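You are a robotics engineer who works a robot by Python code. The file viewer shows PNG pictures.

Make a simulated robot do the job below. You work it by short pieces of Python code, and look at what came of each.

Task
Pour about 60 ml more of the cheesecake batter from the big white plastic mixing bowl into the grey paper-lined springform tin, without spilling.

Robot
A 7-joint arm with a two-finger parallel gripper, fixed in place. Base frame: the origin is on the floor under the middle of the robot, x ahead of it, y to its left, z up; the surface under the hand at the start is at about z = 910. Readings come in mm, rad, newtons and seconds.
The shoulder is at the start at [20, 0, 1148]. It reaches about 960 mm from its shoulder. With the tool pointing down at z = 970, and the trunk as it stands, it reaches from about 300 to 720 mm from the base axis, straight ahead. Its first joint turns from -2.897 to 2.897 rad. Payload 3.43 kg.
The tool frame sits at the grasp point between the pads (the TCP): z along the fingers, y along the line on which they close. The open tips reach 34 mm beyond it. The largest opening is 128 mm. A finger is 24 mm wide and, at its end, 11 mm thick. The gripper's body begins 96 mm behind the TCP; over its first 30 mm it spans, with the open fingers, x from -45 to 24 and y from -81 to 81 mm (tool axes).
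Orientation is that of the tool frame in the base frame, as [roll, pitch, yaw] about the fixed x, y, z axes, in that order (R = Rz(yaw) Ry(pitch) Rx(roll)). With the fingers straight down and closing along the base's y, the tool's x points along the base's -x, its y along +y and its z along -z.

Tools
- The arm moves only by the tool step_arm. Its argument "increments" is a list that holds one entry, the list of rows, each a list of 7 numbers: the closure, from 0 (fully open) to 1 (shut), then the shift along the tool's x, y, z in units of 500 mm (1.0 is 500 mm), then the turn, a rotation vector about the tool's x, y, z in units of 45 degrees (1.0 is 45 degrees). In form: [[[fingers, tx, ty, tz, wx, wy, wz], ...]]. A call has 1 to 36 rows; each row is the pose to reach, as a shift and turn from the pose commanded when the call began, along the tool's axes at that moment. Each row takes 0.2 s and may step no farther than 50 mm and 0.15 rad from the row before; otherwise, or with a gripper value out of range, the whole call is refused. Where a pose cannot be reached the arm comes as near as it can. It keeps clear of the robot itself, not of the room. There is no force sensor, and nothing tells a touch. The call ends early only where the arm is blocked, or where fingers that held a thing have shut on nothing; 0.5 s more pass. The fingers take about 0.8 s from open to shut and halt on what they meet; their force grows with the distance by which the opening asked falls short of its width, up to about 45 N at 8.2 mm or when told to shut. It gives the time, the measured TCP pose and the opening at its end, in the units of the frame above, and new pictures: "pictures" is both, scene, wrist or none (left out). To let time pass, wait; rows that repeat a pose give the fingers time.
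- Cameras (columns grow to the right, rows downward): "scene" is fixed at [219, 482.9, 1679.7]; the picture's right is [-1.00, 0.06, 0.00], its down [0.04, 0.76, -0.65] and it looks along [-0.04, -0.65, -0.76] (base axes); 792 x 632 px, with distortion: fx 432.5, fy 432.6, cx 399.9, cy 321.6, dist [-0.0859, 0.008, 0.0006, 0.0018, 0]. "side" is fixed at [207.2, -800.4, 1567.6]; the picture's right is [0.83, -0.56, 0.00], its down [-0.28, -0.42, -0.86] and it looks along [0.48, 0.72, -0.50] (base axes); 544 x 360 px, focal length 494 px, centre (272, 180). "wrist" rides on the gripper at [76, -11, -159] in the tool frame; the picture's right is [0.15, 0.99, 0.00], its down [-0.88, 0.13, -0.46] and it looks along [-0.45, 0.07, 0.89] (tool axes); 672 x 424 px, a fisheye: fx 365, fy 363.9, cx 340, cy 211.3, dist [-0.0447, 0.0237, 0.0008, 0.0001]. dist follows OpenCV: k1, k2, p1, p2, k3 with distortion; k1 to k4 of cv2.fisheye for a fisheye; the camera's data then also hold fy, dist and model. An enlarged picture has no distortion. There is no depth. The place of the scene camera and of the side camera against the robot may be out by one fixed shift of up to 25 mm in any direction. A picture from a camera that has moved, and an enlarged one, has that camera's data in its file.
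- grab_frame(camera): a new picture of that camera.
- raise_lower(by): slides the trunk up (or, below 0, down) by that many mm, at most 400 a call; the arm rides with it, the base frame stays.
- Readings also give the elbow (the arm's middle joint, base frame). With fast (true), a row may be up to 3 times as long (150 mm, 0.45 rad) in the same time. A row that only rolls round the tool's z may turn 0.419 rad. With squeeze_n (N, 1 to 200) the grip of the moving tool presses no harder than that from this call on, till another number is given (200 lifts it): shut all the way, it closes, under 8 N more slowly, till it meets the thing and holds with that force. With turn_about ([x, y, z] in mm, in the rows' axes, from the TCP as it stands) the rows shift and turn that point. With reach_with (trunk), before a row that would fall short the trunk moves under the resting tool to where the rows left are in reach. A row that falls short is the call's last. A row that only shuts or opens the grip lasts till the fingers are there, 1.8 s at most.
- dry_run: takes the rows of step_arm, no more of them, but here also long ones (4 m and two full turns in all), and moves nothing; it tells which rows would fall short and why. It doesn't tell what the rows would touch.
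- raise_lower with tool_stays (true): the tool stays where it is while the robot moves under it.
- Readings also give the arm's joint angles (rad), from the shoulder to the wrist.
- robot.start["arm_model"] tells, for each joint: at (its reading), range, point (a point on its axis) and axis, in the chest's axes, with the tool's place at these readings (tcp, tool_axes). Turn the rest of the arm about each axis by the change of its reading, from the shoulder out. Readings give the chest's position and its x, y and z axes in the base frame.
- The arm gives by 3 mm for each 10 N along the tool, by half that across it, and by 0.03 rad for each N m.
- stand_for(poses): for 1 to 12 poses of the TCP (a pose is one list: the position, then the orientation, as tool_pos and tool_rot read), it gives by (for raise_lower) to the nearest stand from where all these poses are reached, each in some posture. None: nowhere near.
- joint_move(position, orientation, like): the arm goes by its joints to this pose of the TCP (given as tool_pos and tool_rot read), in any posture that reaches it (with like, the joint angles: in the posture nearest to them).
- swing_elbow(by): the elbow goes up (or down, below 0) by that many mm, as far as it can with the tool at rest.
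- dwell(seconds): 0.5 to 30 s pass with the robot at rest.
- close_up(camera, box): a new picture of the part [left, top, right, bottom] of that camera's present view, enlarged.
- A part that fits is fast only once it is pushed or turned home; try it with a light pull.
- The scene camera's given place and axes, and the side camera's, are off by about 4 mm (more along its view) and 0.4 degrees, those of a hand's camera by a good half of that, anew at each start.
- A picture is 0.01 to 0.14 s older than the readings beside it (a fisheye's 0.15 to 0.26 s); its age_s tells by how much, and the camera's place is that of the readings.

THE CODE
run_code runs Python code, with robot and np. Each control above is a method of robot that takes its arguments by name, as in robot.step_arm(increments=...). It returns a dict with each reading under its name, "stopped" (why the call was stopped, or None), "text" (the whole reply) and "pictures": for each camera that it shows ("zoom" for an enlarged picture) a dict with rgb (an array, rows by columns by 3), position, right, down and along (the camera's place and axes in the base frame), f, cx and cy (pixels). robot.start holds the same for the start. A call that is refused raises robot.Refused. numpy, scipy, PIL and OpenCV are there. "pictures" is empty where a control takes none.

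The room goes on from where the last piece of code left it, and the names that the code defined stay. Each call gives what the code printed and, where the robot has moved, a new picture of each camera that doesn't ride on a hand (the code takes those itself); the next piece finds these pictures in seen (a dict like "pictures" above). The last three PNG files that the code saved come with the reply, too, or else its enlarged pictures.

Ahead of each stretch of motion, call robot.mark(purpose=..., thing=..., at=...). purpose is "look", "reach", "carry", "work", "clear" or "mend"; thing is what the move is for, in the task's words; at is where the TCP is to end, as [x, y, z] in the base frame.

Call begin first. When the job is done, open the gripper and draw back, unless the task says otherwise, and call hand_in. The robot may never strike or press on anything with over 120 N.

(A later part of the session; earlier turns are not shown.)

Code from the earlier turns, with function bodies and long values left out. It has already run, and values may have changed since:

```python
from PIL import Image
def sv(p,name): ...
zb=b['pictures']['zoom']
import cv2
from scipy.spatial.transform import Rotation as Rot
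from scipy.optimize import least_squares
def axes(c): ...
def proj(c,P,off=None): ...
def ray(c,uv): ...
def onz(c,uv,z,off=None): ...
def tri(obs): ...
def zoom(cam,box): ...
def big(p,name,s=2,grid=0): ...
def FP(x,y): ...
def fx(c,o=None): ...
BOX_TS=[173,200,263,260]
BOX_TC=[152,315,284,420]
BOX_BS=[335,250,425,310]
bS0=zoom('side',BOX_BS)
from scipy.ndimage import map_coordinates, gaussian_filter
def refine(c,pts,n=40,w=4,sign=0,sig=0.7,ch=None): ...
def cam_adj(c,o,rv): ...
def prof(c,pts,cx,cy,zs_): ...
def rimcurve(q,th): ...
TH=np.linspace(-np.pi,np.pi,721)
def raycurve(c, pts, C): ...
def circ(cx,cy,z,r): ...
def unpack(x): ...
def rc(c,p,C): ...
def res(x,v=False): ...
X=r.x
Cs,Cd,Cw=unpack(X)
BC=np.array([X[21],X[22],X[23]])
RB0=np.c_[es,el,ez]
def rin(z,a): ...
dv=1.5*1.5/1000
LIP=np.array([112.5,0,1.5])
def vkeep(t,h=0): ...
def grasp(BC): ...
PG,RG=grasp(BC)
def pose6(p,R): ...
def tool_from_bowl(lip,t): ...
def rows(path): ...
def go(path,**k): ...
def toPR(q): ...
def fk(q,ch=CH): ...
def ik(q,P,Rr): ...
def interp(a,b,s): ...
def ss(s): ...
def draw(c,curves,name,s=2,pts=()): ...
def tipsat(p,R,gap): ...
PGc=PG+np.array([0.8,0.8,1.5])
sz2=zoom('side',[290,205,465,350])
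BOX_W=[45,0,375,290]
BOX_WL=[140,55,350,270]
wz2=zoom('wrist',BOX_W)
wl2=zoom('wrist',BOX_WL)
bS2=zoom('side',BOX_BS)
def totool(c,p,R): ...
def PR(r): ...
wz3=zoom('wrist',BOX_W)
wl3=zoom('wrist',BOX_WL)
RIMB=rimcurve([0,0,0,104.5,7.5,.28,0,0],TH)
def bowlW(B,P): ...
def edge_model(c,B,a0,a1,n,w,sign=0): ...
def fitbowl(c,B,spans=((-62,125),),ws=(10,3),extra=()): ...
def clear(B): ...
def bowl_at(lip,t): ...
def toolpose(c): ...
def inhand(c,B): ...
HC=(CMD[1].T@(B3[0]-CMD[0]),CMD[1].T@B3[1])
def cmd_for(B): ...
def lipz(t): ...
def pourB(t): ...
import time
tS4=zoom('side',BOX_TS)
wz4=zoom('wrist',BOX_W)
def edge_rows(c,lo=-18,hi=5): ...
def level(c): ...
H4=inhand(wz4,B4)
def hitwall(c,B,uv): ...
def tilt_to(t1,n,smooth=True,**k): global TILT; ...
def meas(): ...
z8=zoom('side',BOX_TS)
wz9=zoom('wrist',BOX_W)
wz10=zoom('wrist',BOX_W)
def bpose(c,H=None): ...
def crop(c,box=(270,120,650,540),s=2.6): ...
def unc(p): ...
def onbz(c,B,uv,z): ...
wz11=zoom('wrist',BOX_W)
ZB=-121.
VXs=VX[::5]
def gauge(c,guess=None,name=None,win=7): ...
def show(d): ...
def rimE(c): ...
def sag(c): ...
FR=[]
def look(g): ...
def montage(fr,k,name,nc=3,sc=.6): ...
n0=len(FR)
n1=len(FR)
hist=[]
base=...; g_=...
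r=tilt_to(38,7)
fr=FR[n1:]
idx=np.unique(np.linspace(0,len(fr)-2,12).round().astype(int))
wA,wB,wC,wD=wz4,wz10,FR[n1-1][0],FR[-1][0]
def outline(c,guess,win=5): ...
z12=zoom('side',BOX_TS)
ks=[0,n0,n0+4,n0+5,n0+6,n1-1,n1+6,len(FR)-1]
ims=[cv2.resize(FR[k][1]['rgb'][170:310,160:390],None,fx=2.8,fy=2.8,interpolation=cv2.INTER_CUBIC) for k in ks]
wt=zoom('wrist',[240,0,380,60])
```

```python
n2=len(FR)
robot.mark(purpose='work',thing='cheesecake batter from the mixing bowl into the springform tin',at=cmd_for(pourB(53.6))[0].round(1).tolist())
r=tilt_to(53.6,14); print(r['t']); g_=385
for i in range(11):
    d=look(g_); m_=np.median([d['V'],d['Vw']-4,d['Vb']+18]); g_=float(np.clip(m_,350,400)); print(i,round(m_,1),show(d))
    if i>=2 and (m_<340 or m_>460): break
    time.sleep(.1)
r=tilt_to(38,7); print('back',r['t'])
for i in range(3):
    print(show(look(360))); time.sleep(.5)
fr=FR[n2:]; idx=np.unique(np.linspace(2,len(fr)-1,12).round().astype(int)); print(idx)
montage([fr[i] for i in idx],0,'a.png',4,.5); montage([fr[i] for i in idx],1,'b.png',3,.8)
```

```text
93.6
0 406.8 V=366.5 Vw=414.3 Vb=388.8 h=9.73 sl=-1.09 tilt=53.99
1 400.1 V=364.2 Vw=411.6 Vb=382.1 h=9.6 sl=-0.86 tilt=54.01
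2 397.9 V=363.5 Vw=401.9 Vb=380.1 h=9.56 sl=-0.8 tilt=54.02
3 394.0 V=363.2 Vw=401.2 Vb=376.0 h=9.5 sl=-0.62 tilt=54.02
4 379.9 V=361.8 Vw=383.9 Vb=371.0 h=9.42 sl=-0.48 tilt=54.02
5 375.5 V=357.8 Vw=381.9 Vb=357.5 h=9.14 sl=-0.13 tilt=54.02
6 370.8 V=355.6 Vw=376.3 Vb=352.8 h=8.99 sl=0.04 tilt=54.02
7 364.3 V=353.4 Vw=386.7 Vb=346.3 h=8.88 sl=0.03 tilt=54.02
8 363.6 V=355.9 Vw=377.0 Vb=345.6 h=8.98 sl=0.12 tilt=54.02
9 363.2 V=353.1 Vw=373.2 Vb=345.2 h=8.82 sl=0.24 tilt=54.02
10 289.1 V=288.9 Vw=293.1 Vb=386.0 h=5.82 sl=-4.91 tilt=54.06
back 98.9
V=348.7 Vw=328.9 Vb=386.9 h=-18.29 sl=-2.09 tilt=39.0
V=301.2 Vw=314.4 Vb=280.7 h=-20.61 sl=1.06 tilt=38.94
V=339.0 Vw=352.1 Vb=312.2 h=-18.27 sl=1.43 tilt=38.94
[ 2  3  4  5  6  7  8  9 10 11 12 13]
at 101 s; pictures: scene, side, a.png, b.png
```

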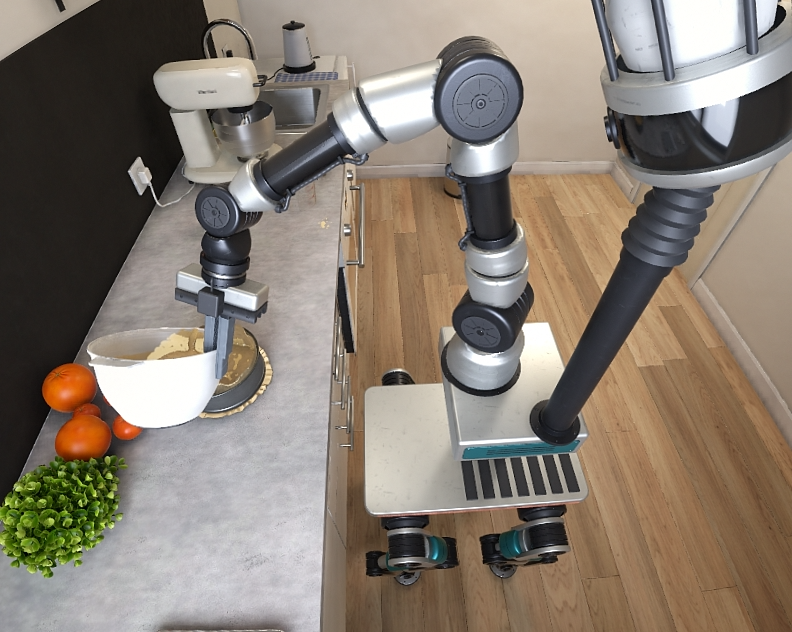

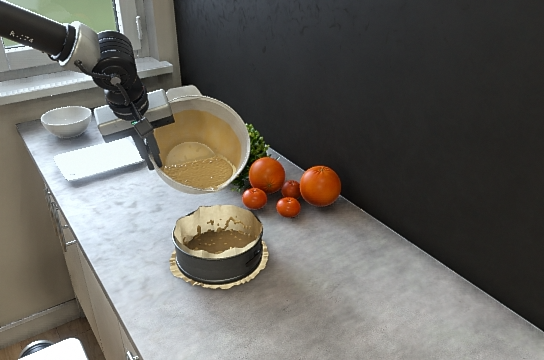

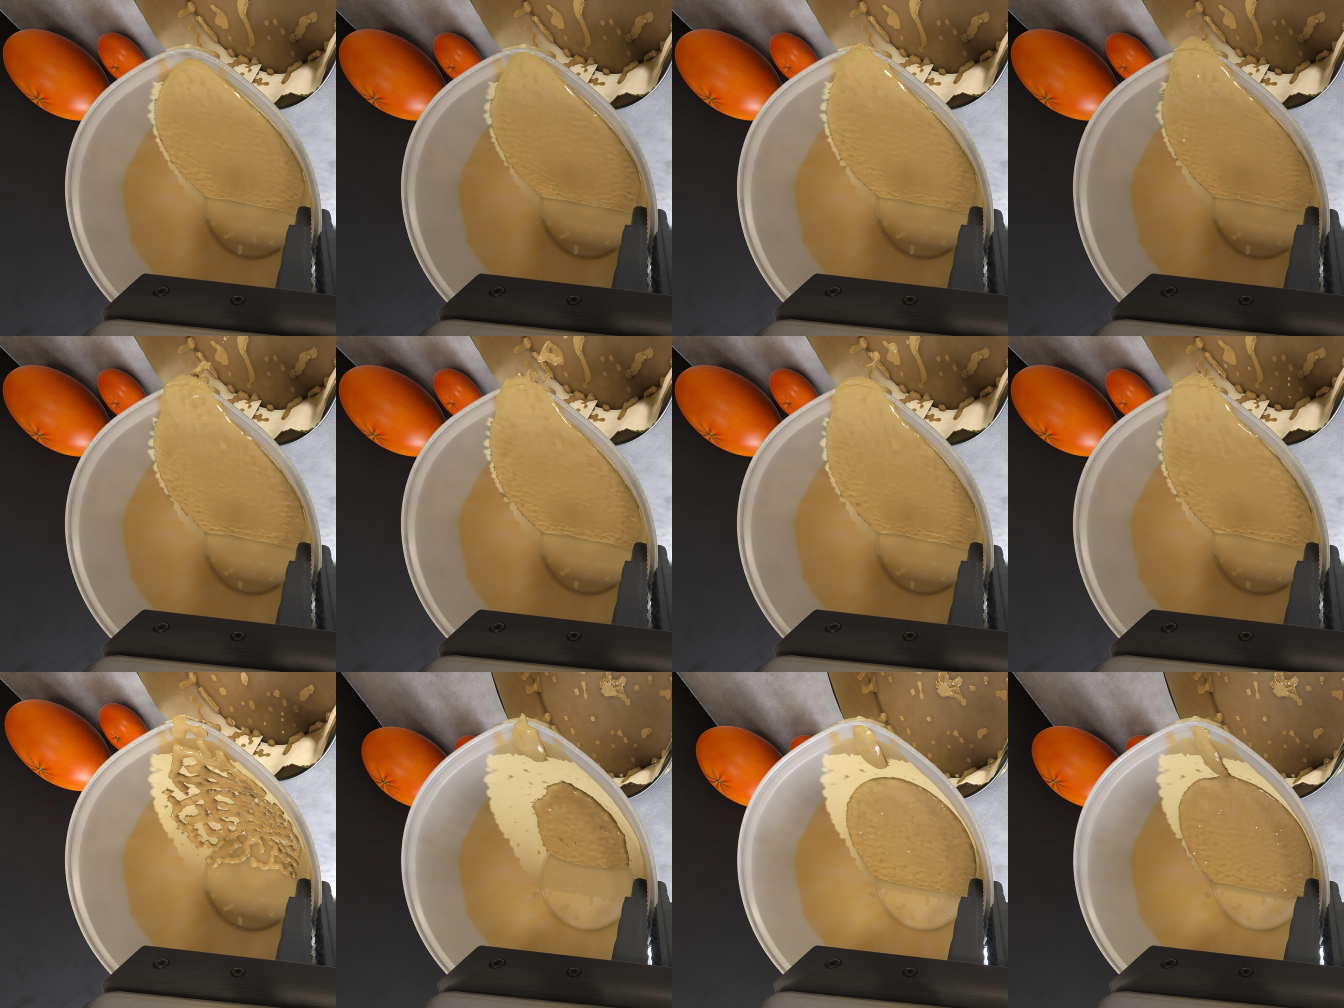

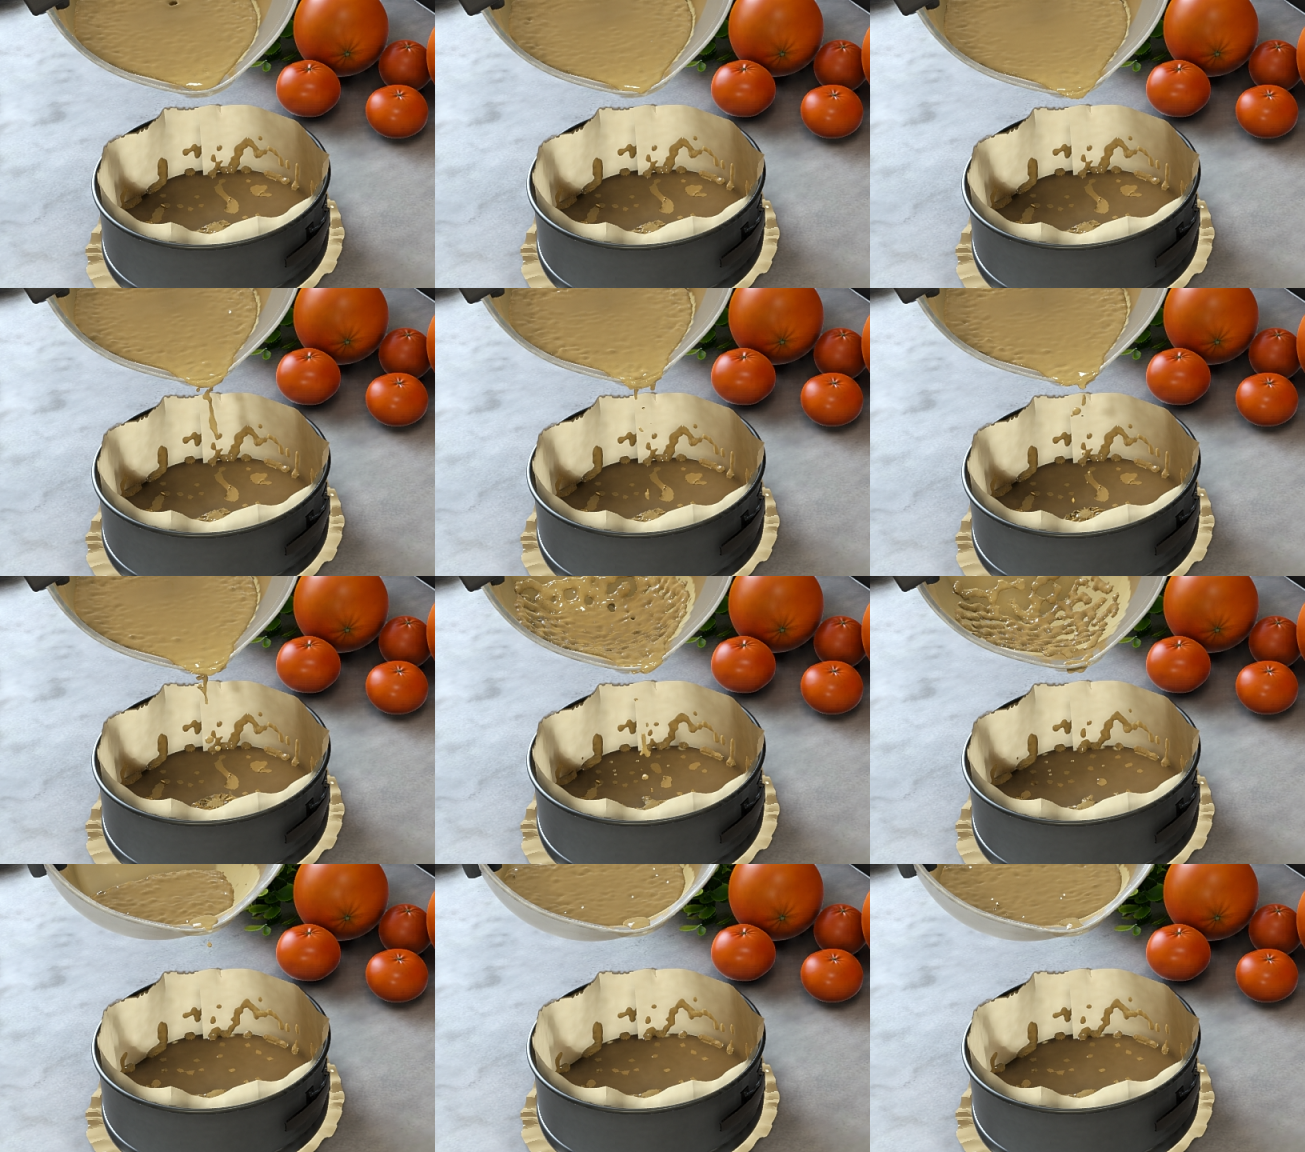

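```python
for i in range(3):
    print(show(look(365))); time.sleep(.5)
for k in (-2,-1):
    o,a=outline(FR[k][0],365); print(o.round(0),a)
z13=zoom('side',BOX_TS)
def brown(c,cc,lo,hi):
    g=gaussian_filter(c['rgb'][:,:,1:].mean(2),.8); d=-np.gradient(g,axis=0); out=[]
    for x in cc:
        v=d[lo:hi,x]; i=int(np.clip(np.argmax(v),1,len(v)-2)); den=v[i-1]-2*v[i]+v[i+1]; out.append(lo+i+(0.5*(v[i-1]-v[i+1])/den if den<0 else 0))
    return np.array(out)
for cc,lo,hi in (([174,180,186,192,198,204],172,208),([237,241,245,248],170,190),([254,256,258],180,198),([368,372,376,380,385],170,195)):
    print(brown(z8,cc,lo,hi),brown(z12,cc,lo,hi),brown(z13,cc,lo,hi)-brown(z12,cc,lo,hi),brown(tS4,cc,130,175))
Image.fromarray(np.vstack([cv2.resize(z['rgb'][100:340],None,fx=2.2,fy=2.2,interpolation=cv2.INTER_CUBIC) for z in (z12,z13)])).save('a.png')
big(FR[-1][0],'b.png',1.5)
# level history from the stored side frames
P_=onz(z12,[(241,180),(376,184),(186,196)],910); uv=proj(FR[0][1],P_); print(uv,FR[0][1]['f'])
for k,f in enumerate(FR):
    print(k,f[3],[round(float(brown(f[1],range(int(u)-1,int(u)+3),int(v)-4,int(v)+7).mean()),2) for u,v in uv],f[2]['V'])
```

```text
V=348.1 Vw=351.3 Vb=338.7 h=-17.92 sl=0.4 tilt=38.93
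V=347.0 Vw=349.4 Vb=342.4 h=-18.01 sl=0.24 tilt=38.93
V=346.1 Vw=348.5 Vb=338.7 h=-18.05 sl=0.3 tilt=38.94
[319. 332. 340. 349. 354. 361. 344. 341. 336.] [ 0.42 38.93 -0.3 ]
[319. 329. 339. 347. 355. 361. 341. 339. 336.] [ 0.42 38.93 -0.3 ]
[206.   203.99 200.68 198.11 184.8  183.35] [198.38 195.97 193.76 191.81 190.06 188.37] [-0.02 -0.09 -0.36 -0.08 -0.05 -0.  ] [155.35 153.32 151.69 150.25 148.89 147.69]
[176.11 173.2  171.23 171.  ] [180.92 180.33 179.68 179.14] [-0.05 -0.06 -0.13 -0.02] [141.88 141.46 140.92 153.65]
[182.68 182.27 181.74] [190.49 190.09 189.72] [-0.62 -0.46 -0.43] [152.44 152.03 151.65]
[180.86 189.71 187.16 192.53 193.  ] [180.94 181.68 182.45 183.29 184.45] [-0.21 -0.14 -0.13 -0.17 -0.15] [143.13 143.87 144.56 145.56 146.65]
[[248.57 212.75]
 [322.21 214.93]
 [218.57 221.48]] 1618.5
0 50.5 [209.05, 218.52, 223.83] 422.2
1 50.5 [209.05, 218.52, 223.84] 439.9
2 50.5 [209.07, 218.53, 223.84] 439.9
3 50.5 [209.07, 218.52, 223.84] 436.0
4 50.5 [209.04, 218.51, 223.83] 435.8
5 50.5 [209.08, 218.53, 223.84] 438.8
6 50.5 [209.05, 216.93, 220.16] 434.5
7 50.5 [209.04, 216.92, 220.16] 433.6
8 50.5 [209.06, 216.95, 220.15] 431.8
9 50.5 [209.05, 217.57, 220.16] 433.3
10 50.5 [209.08, 216.94, 220.16] 430.8
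11 50.5 [209.07, 216.95, 220.15] 430.8
12 50.5 [209.09, 217.86, 220.15] 431.7
13 53 [209.06, 217.86, 220.16] 421.3
14 53 [209.07, 216.9, 220.16] 424.3
15 53 [209.06, 217.88, 220.15] 415.4
16 53 [209.05, 216.9, 220.15] 414.4
17 53 [208.79, 217.41, 220.81] 319.3
18 38 [212.73, 213.95, 223.84] 370.3
19 38 [212.73, 213.97, 223.84] 356.7
20 38 [212.73, 213.97, 223.84] 330.2
21 38 [212.73, 213.96, 223.85] 357.1
22 38 [212.73, 213.96, 223.85] 385.0
23 38 [212.73, 213.97, 223.84] 385.9
24 38 [212.73, 213.96, 223.84] 390.0
25 53.3 [212.73, 213.97, 223.85] 377.3
26 53.3 [212.73, 213.97, 223.85] 388.4
27 53.3 [212.73, 213.98, 223.85] 373.6
28 53.3 [212.73, 213.97, 223.86] 374.7
29 53.3 [212.73, 213.96, 223.86] 380.4
30 53.3 [212.74, 213.98, 223.86] 372.4
31 53.3 [212.73, 213.97, 223.86] 371.6
32 38 [212.73, 213.97, 223.85] 380.1
33 38 [212.72, 213.96, 223.85] 370.8
34 38 [212.73, 213.97, 223.85] 373.8
35 38 [212.73, 213.98, 221.67] 376.4
36 38 [212.73, 213.98, 220.05] 377.2
37 38 [212.73, 213.98, 220.05] 376.6
38 53.6 [212.73, 213.98, 220.06] 366.5
39 53.6 [212.73, 213.98, 220.06] 364.2
40 53.6 [212.73, 213.98, 220.05] 363.5
41 53.6 [212.73, 213.98, 220.06] 363.2
42 53.6 [212.73, 213.98, 220.05] 361.8
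43 53.6 [212.74, 213.99, 220.05] 357.8
44 53.6 [212.73, 213.98, 220.06] 355.6
45 53.6 [212.73, 213.98, 220.06] 353.4
46 53.6 [212.73, 213.97, 220.06] 355.9
47 53.6 [212.72, 213.95, 220.04] 353.1
48 53.6 [212.71, 213.79, 219.7] 288.9
49 38 [212.72, 213.79, 220.61] 348.7
50 38 [212.73, 213.79, 220.62] 301.2
51 38 [212.73, 213.8, 220.62] 339.0
52 38 [212.72, 213.79, 220.62] 348.1
53 38 [212.72, 213.8, 220.62] 347.0
54 38 [212.72, 213.79, 220.62] 346.1
at 105 s; pictures: a.png, b.png
```

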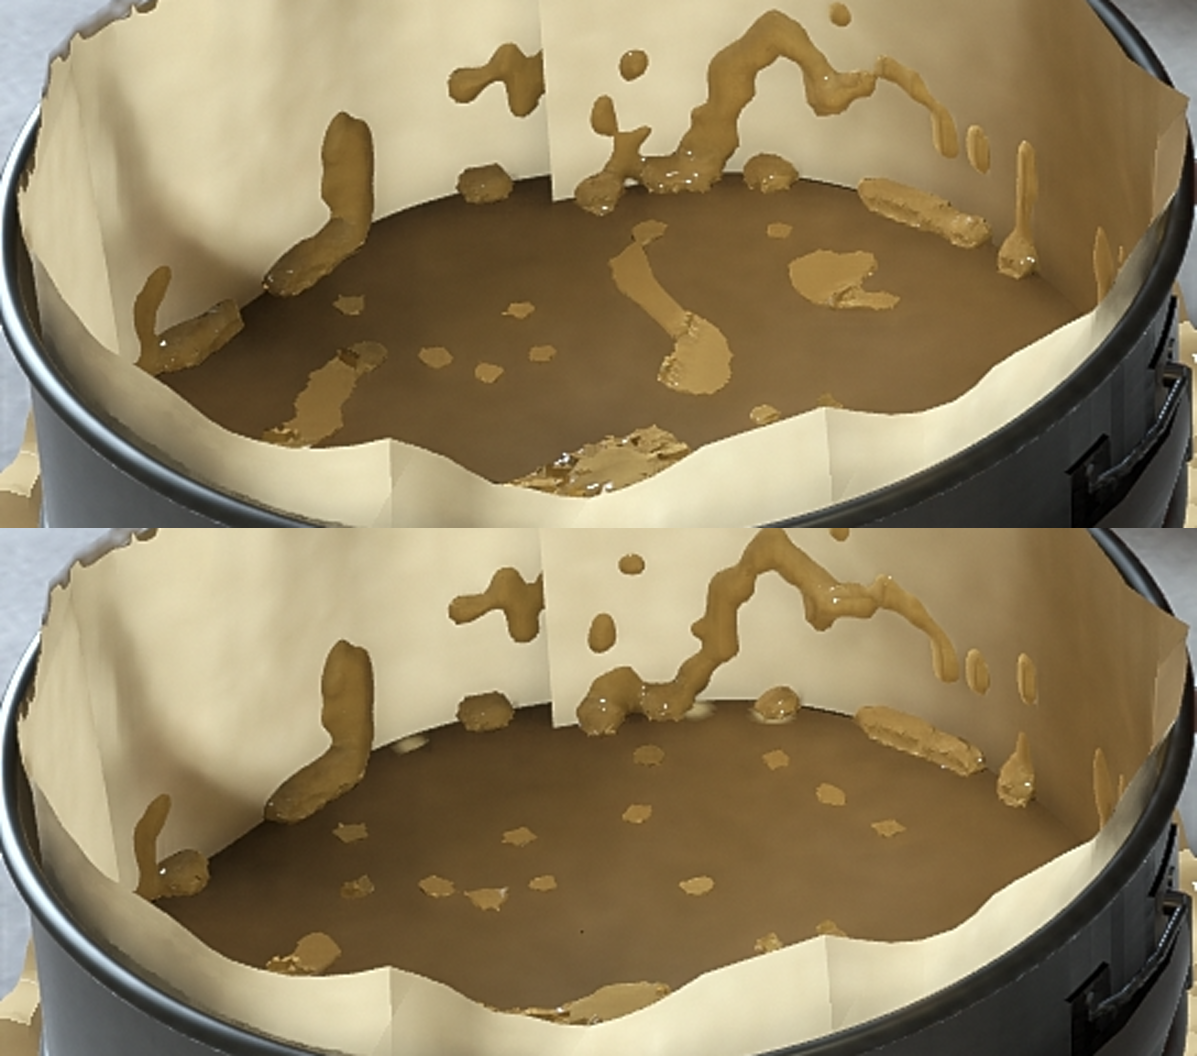

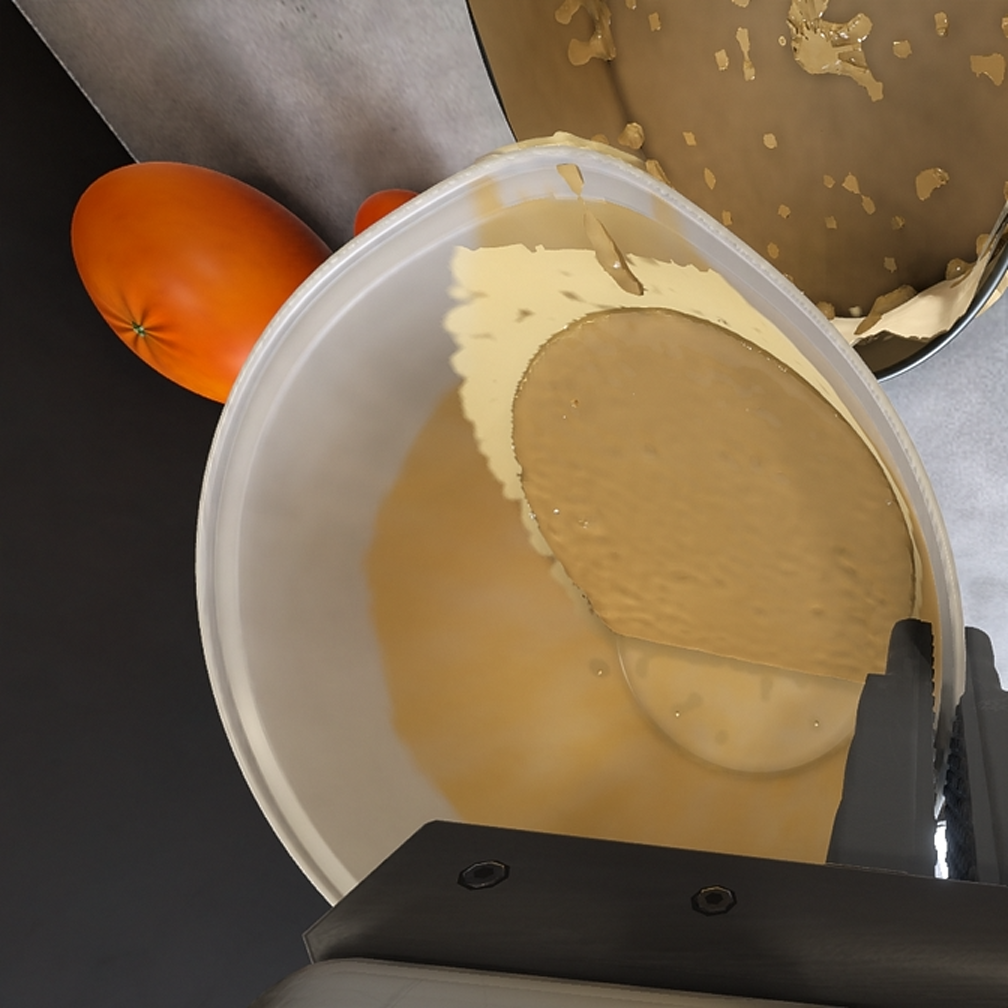

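```python
Bs=pourB(38); Bend=(PGc+RG@HC[0],RG@HC[1]); n=36; path=[]; cl=[]
for i in range(1,n+1):
    u=i/n; t=38*(1-ss(u/.42)); s=ss((u-.08)/.74)
    Rr=interp((Bs[0],RB0),Bend,ss((u-.75)/.25))[1]@Rot.from_rotvec([0,np.radians(t),0]).as_matrix()
    o=Bs[0]+(Bend[0]-Bs[0])*s; top=Bs[0][2]+(1153-Bs[0][2])*ss(u/.16); w=np.clip((u-.54)/.46,0,1); w=ss(1-(1-w)**1.25)
    o[2]=top+(Bend[0][2]-top)*w
    cl.append(clear((o,Rr))); path.append((*cmd_for((o,Rr)),1.))
print(np.array(cl).T)
d=robot.dry_run(increments=[rows(path)]); print(d['text'])
if np.array(cl)[:,0].min()>17 and 'every row is in reach' in d['text']:
    robot.mark(purpose='carry',thing='big white plastic mixing bowl',at=PGc.round(1).tolist())
    r=go(path); print(r['text'])
    cur=[(rimcurve(X[21:29],TH[::6]),(255,0,0)),(circ(BC[0],BC[1],X[29],X[30])[::8],(0,0,255))]
    sz14=zoom('side',[290,205,465,350]); draw(Cd(sz14),cur,'a.png'); wz14=zoom('wrist',BOX_W); big(wz14,'b.png',1.5); big(zoom('scene',BOX_TC),'c.png',1.3)
```

```text
[[  23.    23.6   24.1   23.7   22.8   22.8   23.8   26.4   28.2   28.9   29.3   30.8   32.8   34.2   34.6   34.6   35.1   45.1   60.5   77.2   93.1
   106.7  118.2  128.5  137.7  145.5  151.6  155.6  157.2  156.2  155.1  154.2  153.6  153.1  152.7  152.7]
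 [1008.4 1009.9 1011.7 1013.5 1014.6 1014.8 1014.9 1015.7 1017.  1018.7 1020.8 1022.8 1024.7 1026.  1026.6 1026.6 1026.6 1026.6 1026.6 1026.  1022.1
  1015.3 1006.2  995.6  984.1  972.1  960.3  948.8  938.2  928.7  920.6  914.1  909.2  906.1  904.5  904.1]]
every row is in reach
t: 115.0
tool_pos: [616.3, -350.3, 1022.9]
tool_rot: [-2.927, -0.255, -1.779]
finger_gap: 4.7
joint angles: [0.599, 0.833, 0.251, 1.159, -0.469, 0.939, -1.606]
elbow: [266.4, -155.0, 1365.4]
joints allow a turn about the tool's z of: [5.236, -1.571]
trunk travel left (down, up): [-211.0, 113.0]
chest position: [0.9, -0.5, 1147.2]
chest axes: [[1.0, 0.0, 0.0], [0.0, 1.0, 0.0001], [0.0, -0.0001, 1.0]]
at 115 s; pictures: scene, side, a.png, b.png, c.png
```

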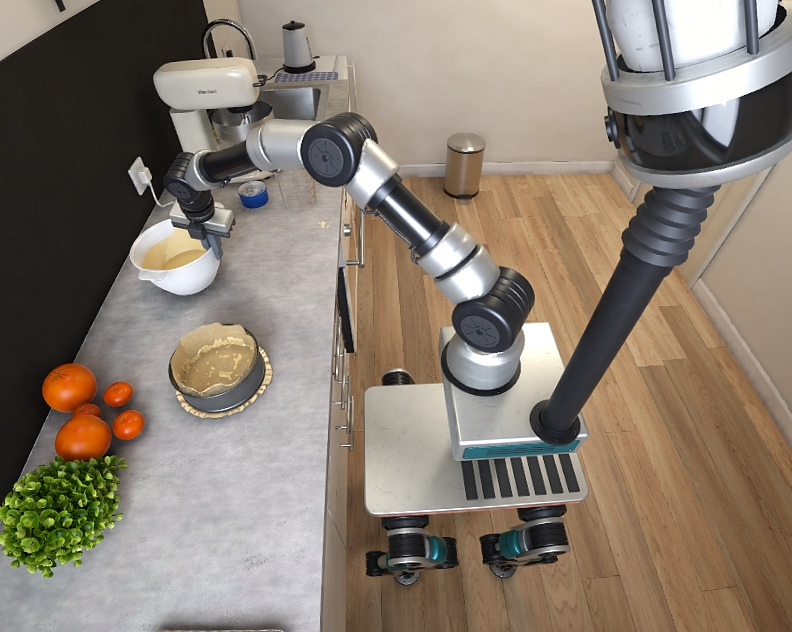

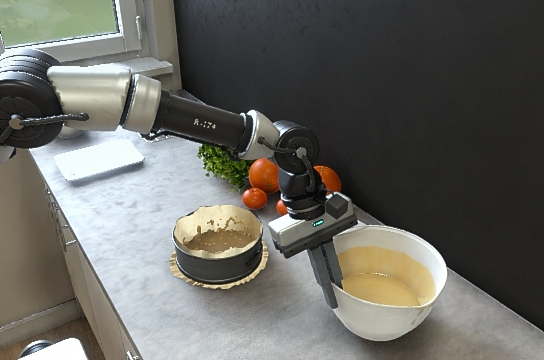

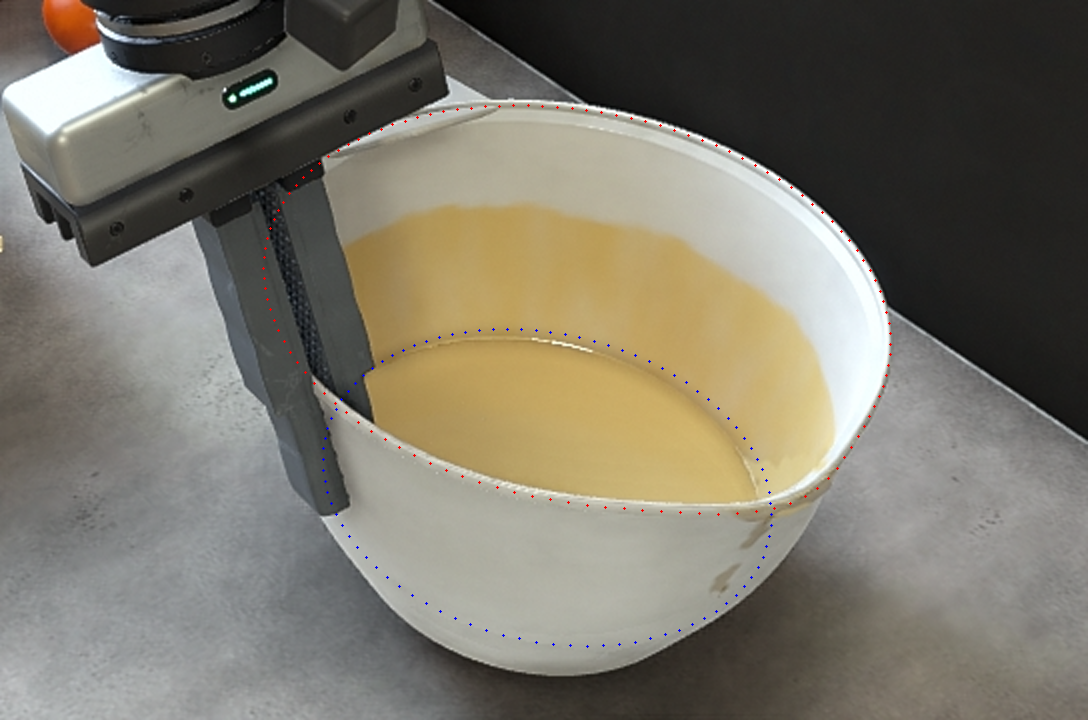

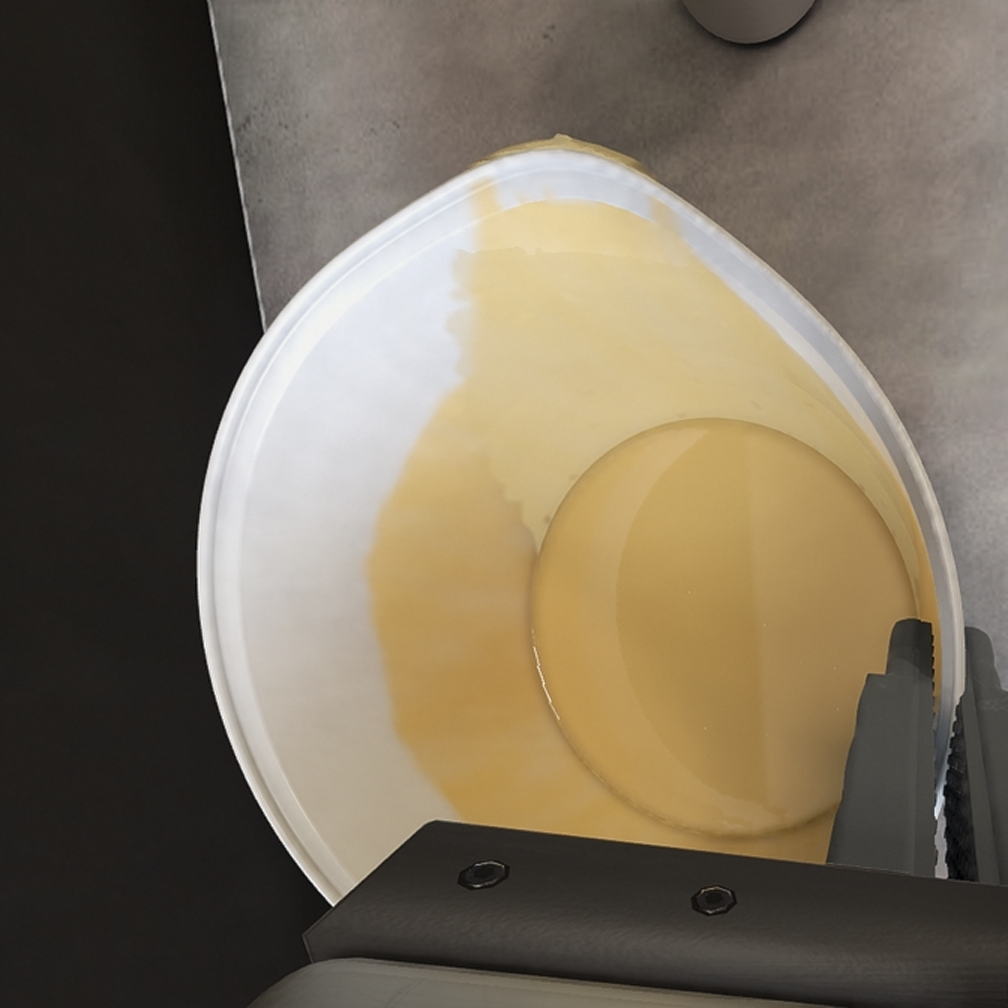

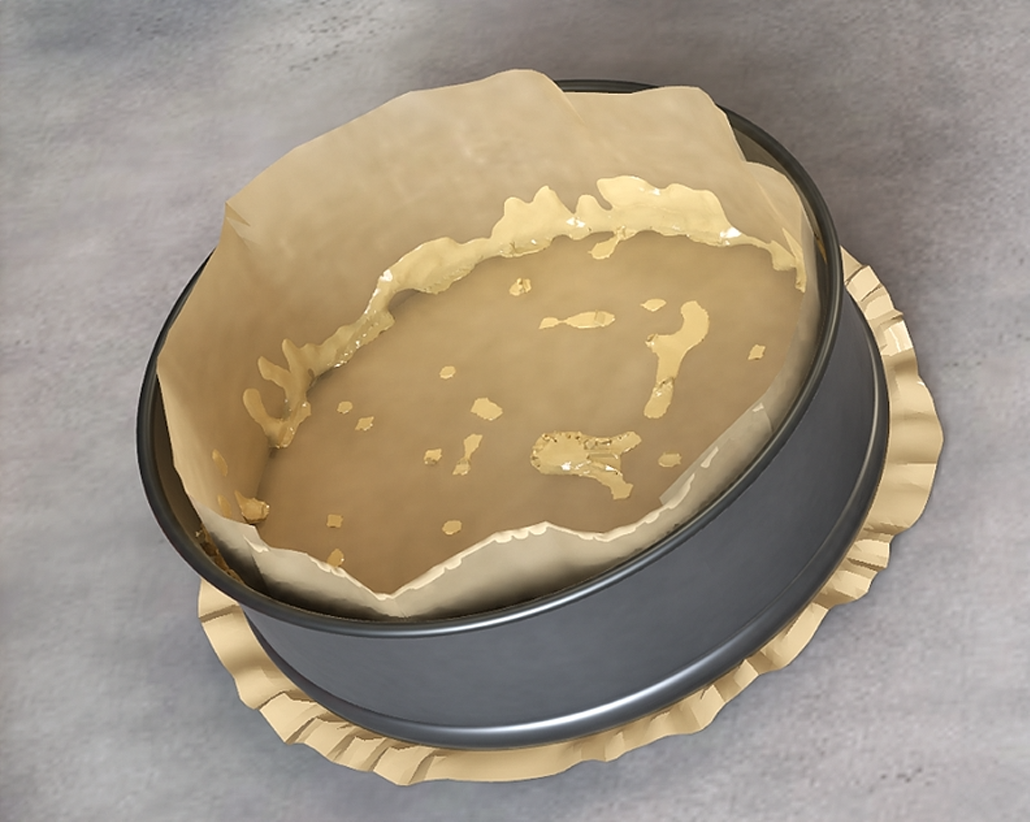

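```python
wz15=zoom('wrist',BOX_W); wl15=zoom('wrist',BOX_WL); bS15=zoom('side',BOX_BS)
def Hfit(c):
    cc,E=rimE(c)
    def mk(x):
        Rm=Rot.from_rotvec(x[:3]/57.3).as_matrix(); return (Rm@H4[0]+x[3:],Rm@H4[1])
    r=least_squares(lambda x:np.r_[rc(cc,E,bowlW(mk(x),RIMB))-1.8,x[3:]*.3],np.zeros(6),loss='cauchy',f_scale=.1); return mk(r.x),r.x
def uplevel(cw,cl,name=None):
    H,x=Hfit(cw); B=bpose(cl,H); g=gaussian_filter(cl['rgb'].astype(float).mean(2),1.2); zz=np.arange(-101,-82,.05); A=np.radians(np.arange(-10,200,2.)); out=[]
    for a in A:
        r_=rin(zz,0*zz+3); uv=proj(cl,bowlW(B,np.c_[r_*np.cos(a),r_*np.sin(a),zz])); v=map_coordinates(g,[uv[:,1],uv[:,0]],order=1); v=gaussian_filter(v,5)-gaussian_filter(v,40,mode='nearest'); out.append(zz[np.argmin(v)])
    out=np.array(out); r_=rin(out,0*out+3); P=bowlW(B,np.c_[r_*np.cos(A),r_*np.sin(A),out])
    if name: draw(cl,[(P,(255,0,0))],name,1.5)
    print(x.round(2),np.degrees(Rot.from_matrix(RB0.T@B[1]).as_rotvec()),B[0]); return out
u0=uplevel(wz2,wl2,'a.png'); u1=uplevel(wz15,wl15,'b.png')
print(np.median(u0.reshape(-1,15),1),np.median(u1.reshape(-1,15),1),np.median((u0-u1).reshape(-1,15),1))
dz=np.median(u0-u1); print(dz,dz*np.pi*(79.2-.3*dz)**2/1000)
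big(bS15,'c.png')
```

```text
[ 0.34  0.45  1.36 -2.13  0.84 -0.02] [ 0.45  0.34 -3.02] [ 715.81 -366.43 1032.77]
[ 0.14  0.52  0.52 -2.02  0.74 -0.  ] [-0.31  0.18 -1.73] [ 714.14 -365.   1032.3 ]
[-91.55 -90.85 -89.2  -88.4  -88.45 -89.3  -82.35] [-91.05 -91.5  -91.7  -90.95 -91.15 -92.05 -82.6 ] [-0.35  0.55  2.1   2.5   2.65  2.65  0.4 ]
2.0499999999998835 39.772514492180974
at 115 s; pictures: a.png, b.png, c.png
```

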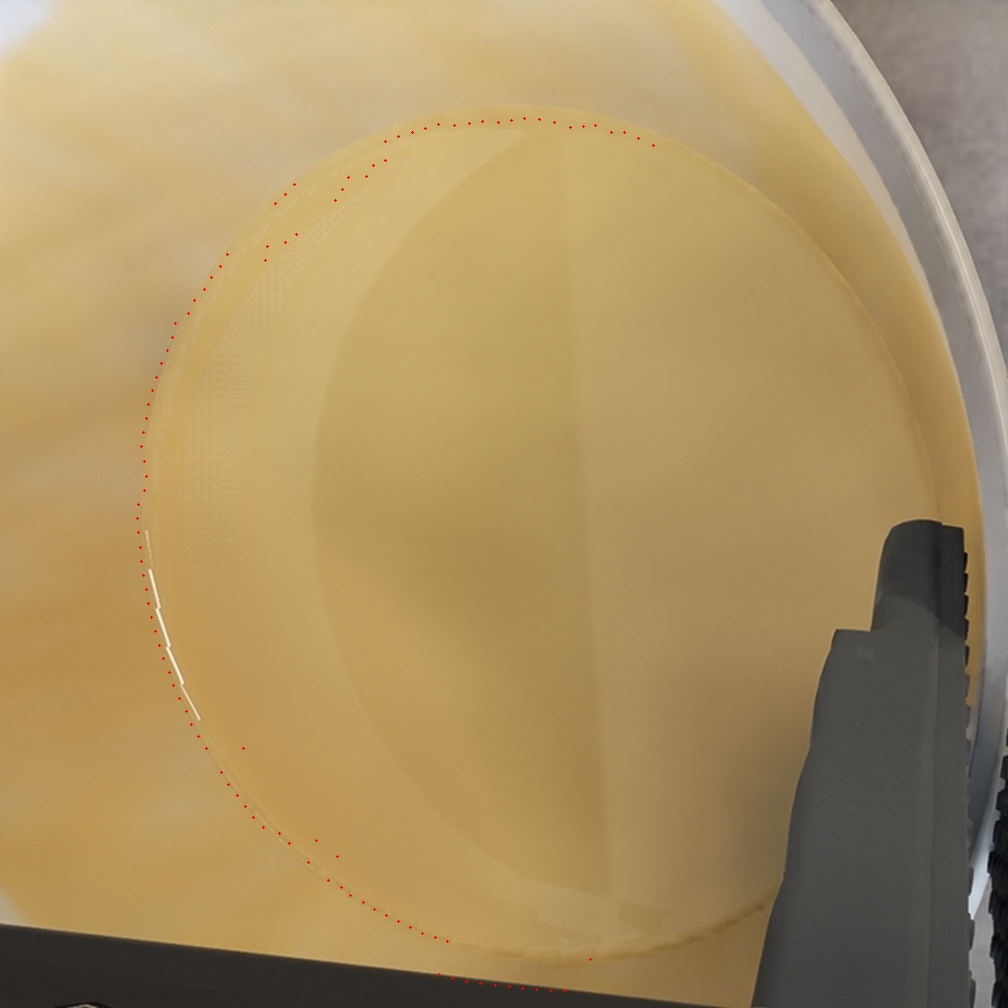

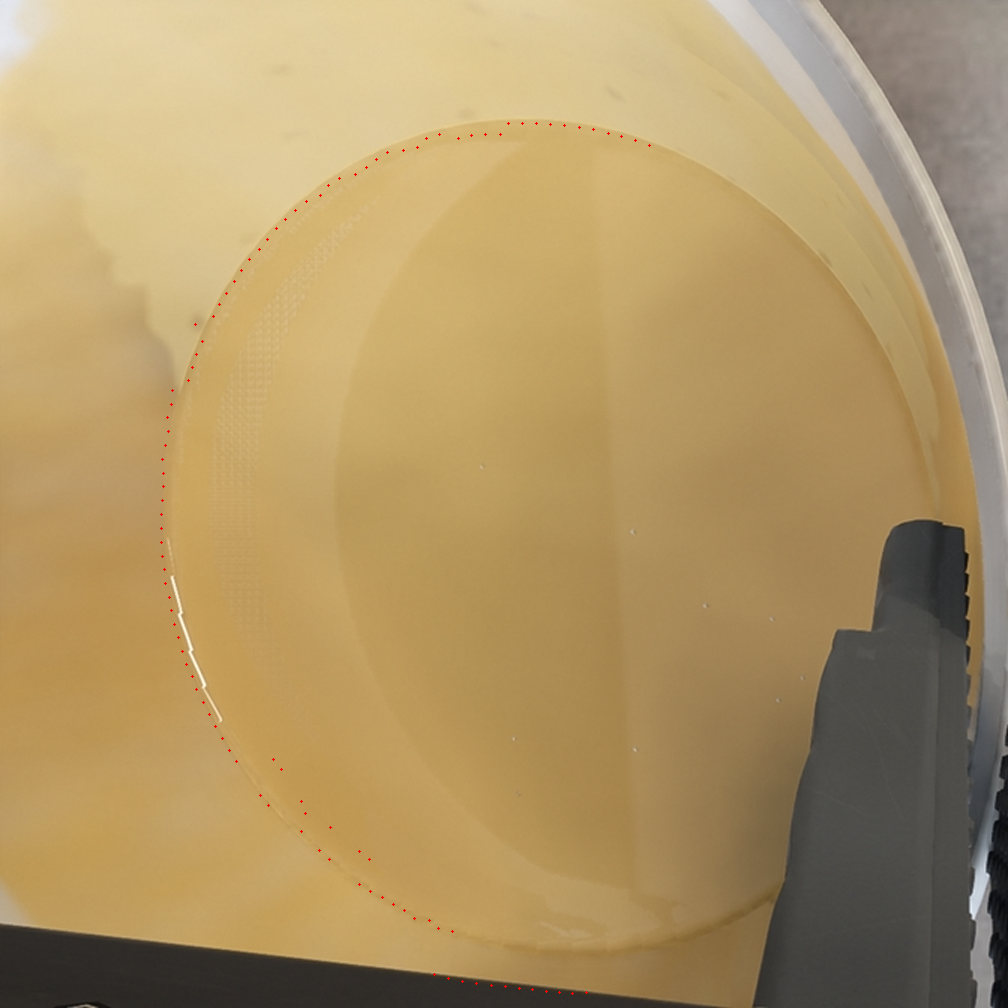

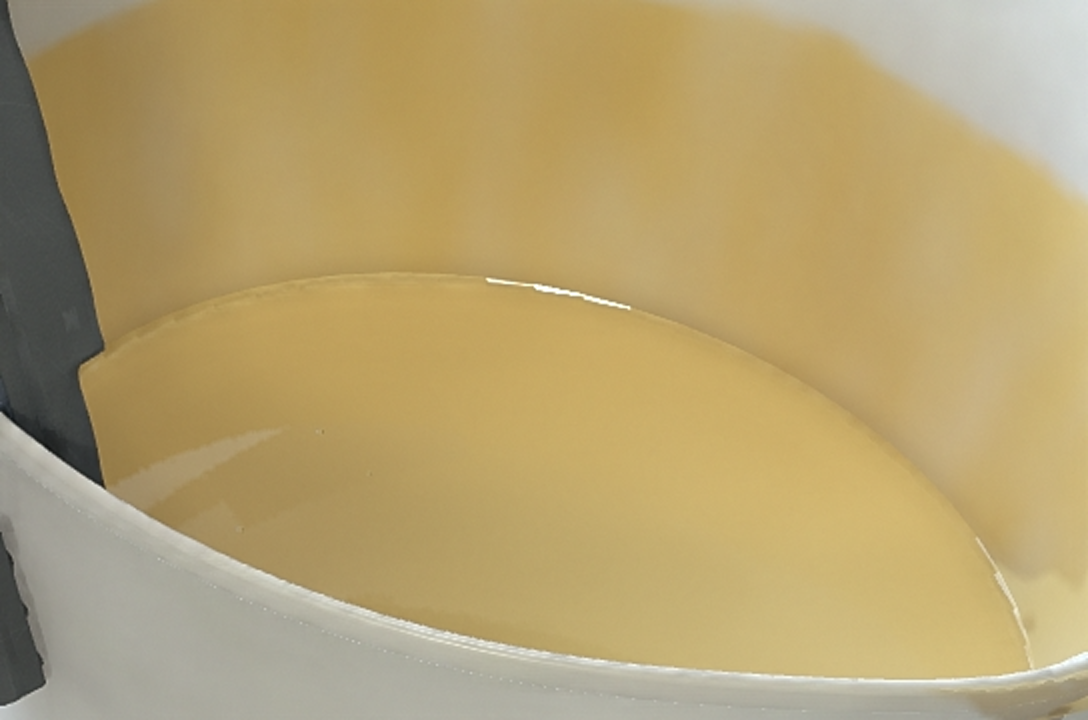

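```python
def unwrap(cw,cl):
    H,x=Hfit(cw); B=bpose(cl,H); zz=np.arange(-82,-98,-.05); A=np.radians(np.arange(-85,235,.25))
    r_=rin(zz,0*zz+3); P=np.stack([r_[:,None]*np.cos(A),r_[:,None]*np.sin(A),zz[:,None]+0*A],-1).reshape(-1,3); uv=proj(cl,bowlW(B,P))
    im=np.stack([map_coordinates(cl['rgb'][:,:,k].astype(float),[uv[:,1],uv[:,0]],order=3).reshape(len(zz),len(A)) for k in range(3)],-1); return im,zz,np.degrees(A)
U=[unwrap(wz2,wl2),unwrap(wz3,wl3),unwrap(wz15,wl15)]
def enh(im):
    g=gaussian_filter(im,(1.5,4,0)); e=np.clip(128+10*(g-gaussian_filter(g,(40,4,0),mode='nearest')),0,255); e[::40,::8]=(255,0,0); return e
Image.fromarray(np.vstack([enh(u[0]) for u in U]).astype(np.uint8)).save('a.png')
# side view, with the rim fitted in each state
def sidefit(c,B0):
    B=B0
    for w in (5,2.5):
        E=edge_model(c,B,25,150,60,w,-1)
        mk=lambda x:(B0[0]+[x[0],x[1],0],B0[1])
        r=least_squares(lambda x:rc(c,E,bowlW(mk(x),RIMB))-1.8,[0,0],loss='cauchy',f_scale=.3); B=mk(r.x)
    return B,np.median(abs(r.fun))
def unw2(c,B,a0,a1):
    zz=np.arange(-82,-98,-.05); A=np.radians(np.linspace(a0,a1,1000)); r_=rin(zz,0*zz+3); P=np.stack([r_[:,None]*np.cos(A),r_[:,None]*np.sin(A),zz[:,None]+0*A],-1).reshape(-1,3); uv=proj(c,bowlW(B,P))
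    return np.stack([map_coordinates(c['rgb'][:,:,k].astype(float),[uv[:,1],uv[:,0]],order=3).reshape(len(zz),len(A)) for k in range(3)],-1)
sz15=zoom('side',[290,205,465,350]); ims=[]
for a_,b_ in ((zb,bS0),(sz2,bS2),(sz15,bS15)):
    B,e=sidefit(Cd(a_),(BC,RB0)); print(B[0],e); ims.append(enh(unw2(Cd(b_),B,45,200)))
Image.fromarray(np.vstack(ims).astype(np.uint8)).save('b.png')
```

```text
[ 714.49 -362.77 1036.42] 0.08507921242204042
[ 714.29 -363.63 1036.42] 0.08477175246002144
[ 713.   -361.89 1036.42] 0.11158866081984509
at 115 s; pictures: a.png, b.png
```

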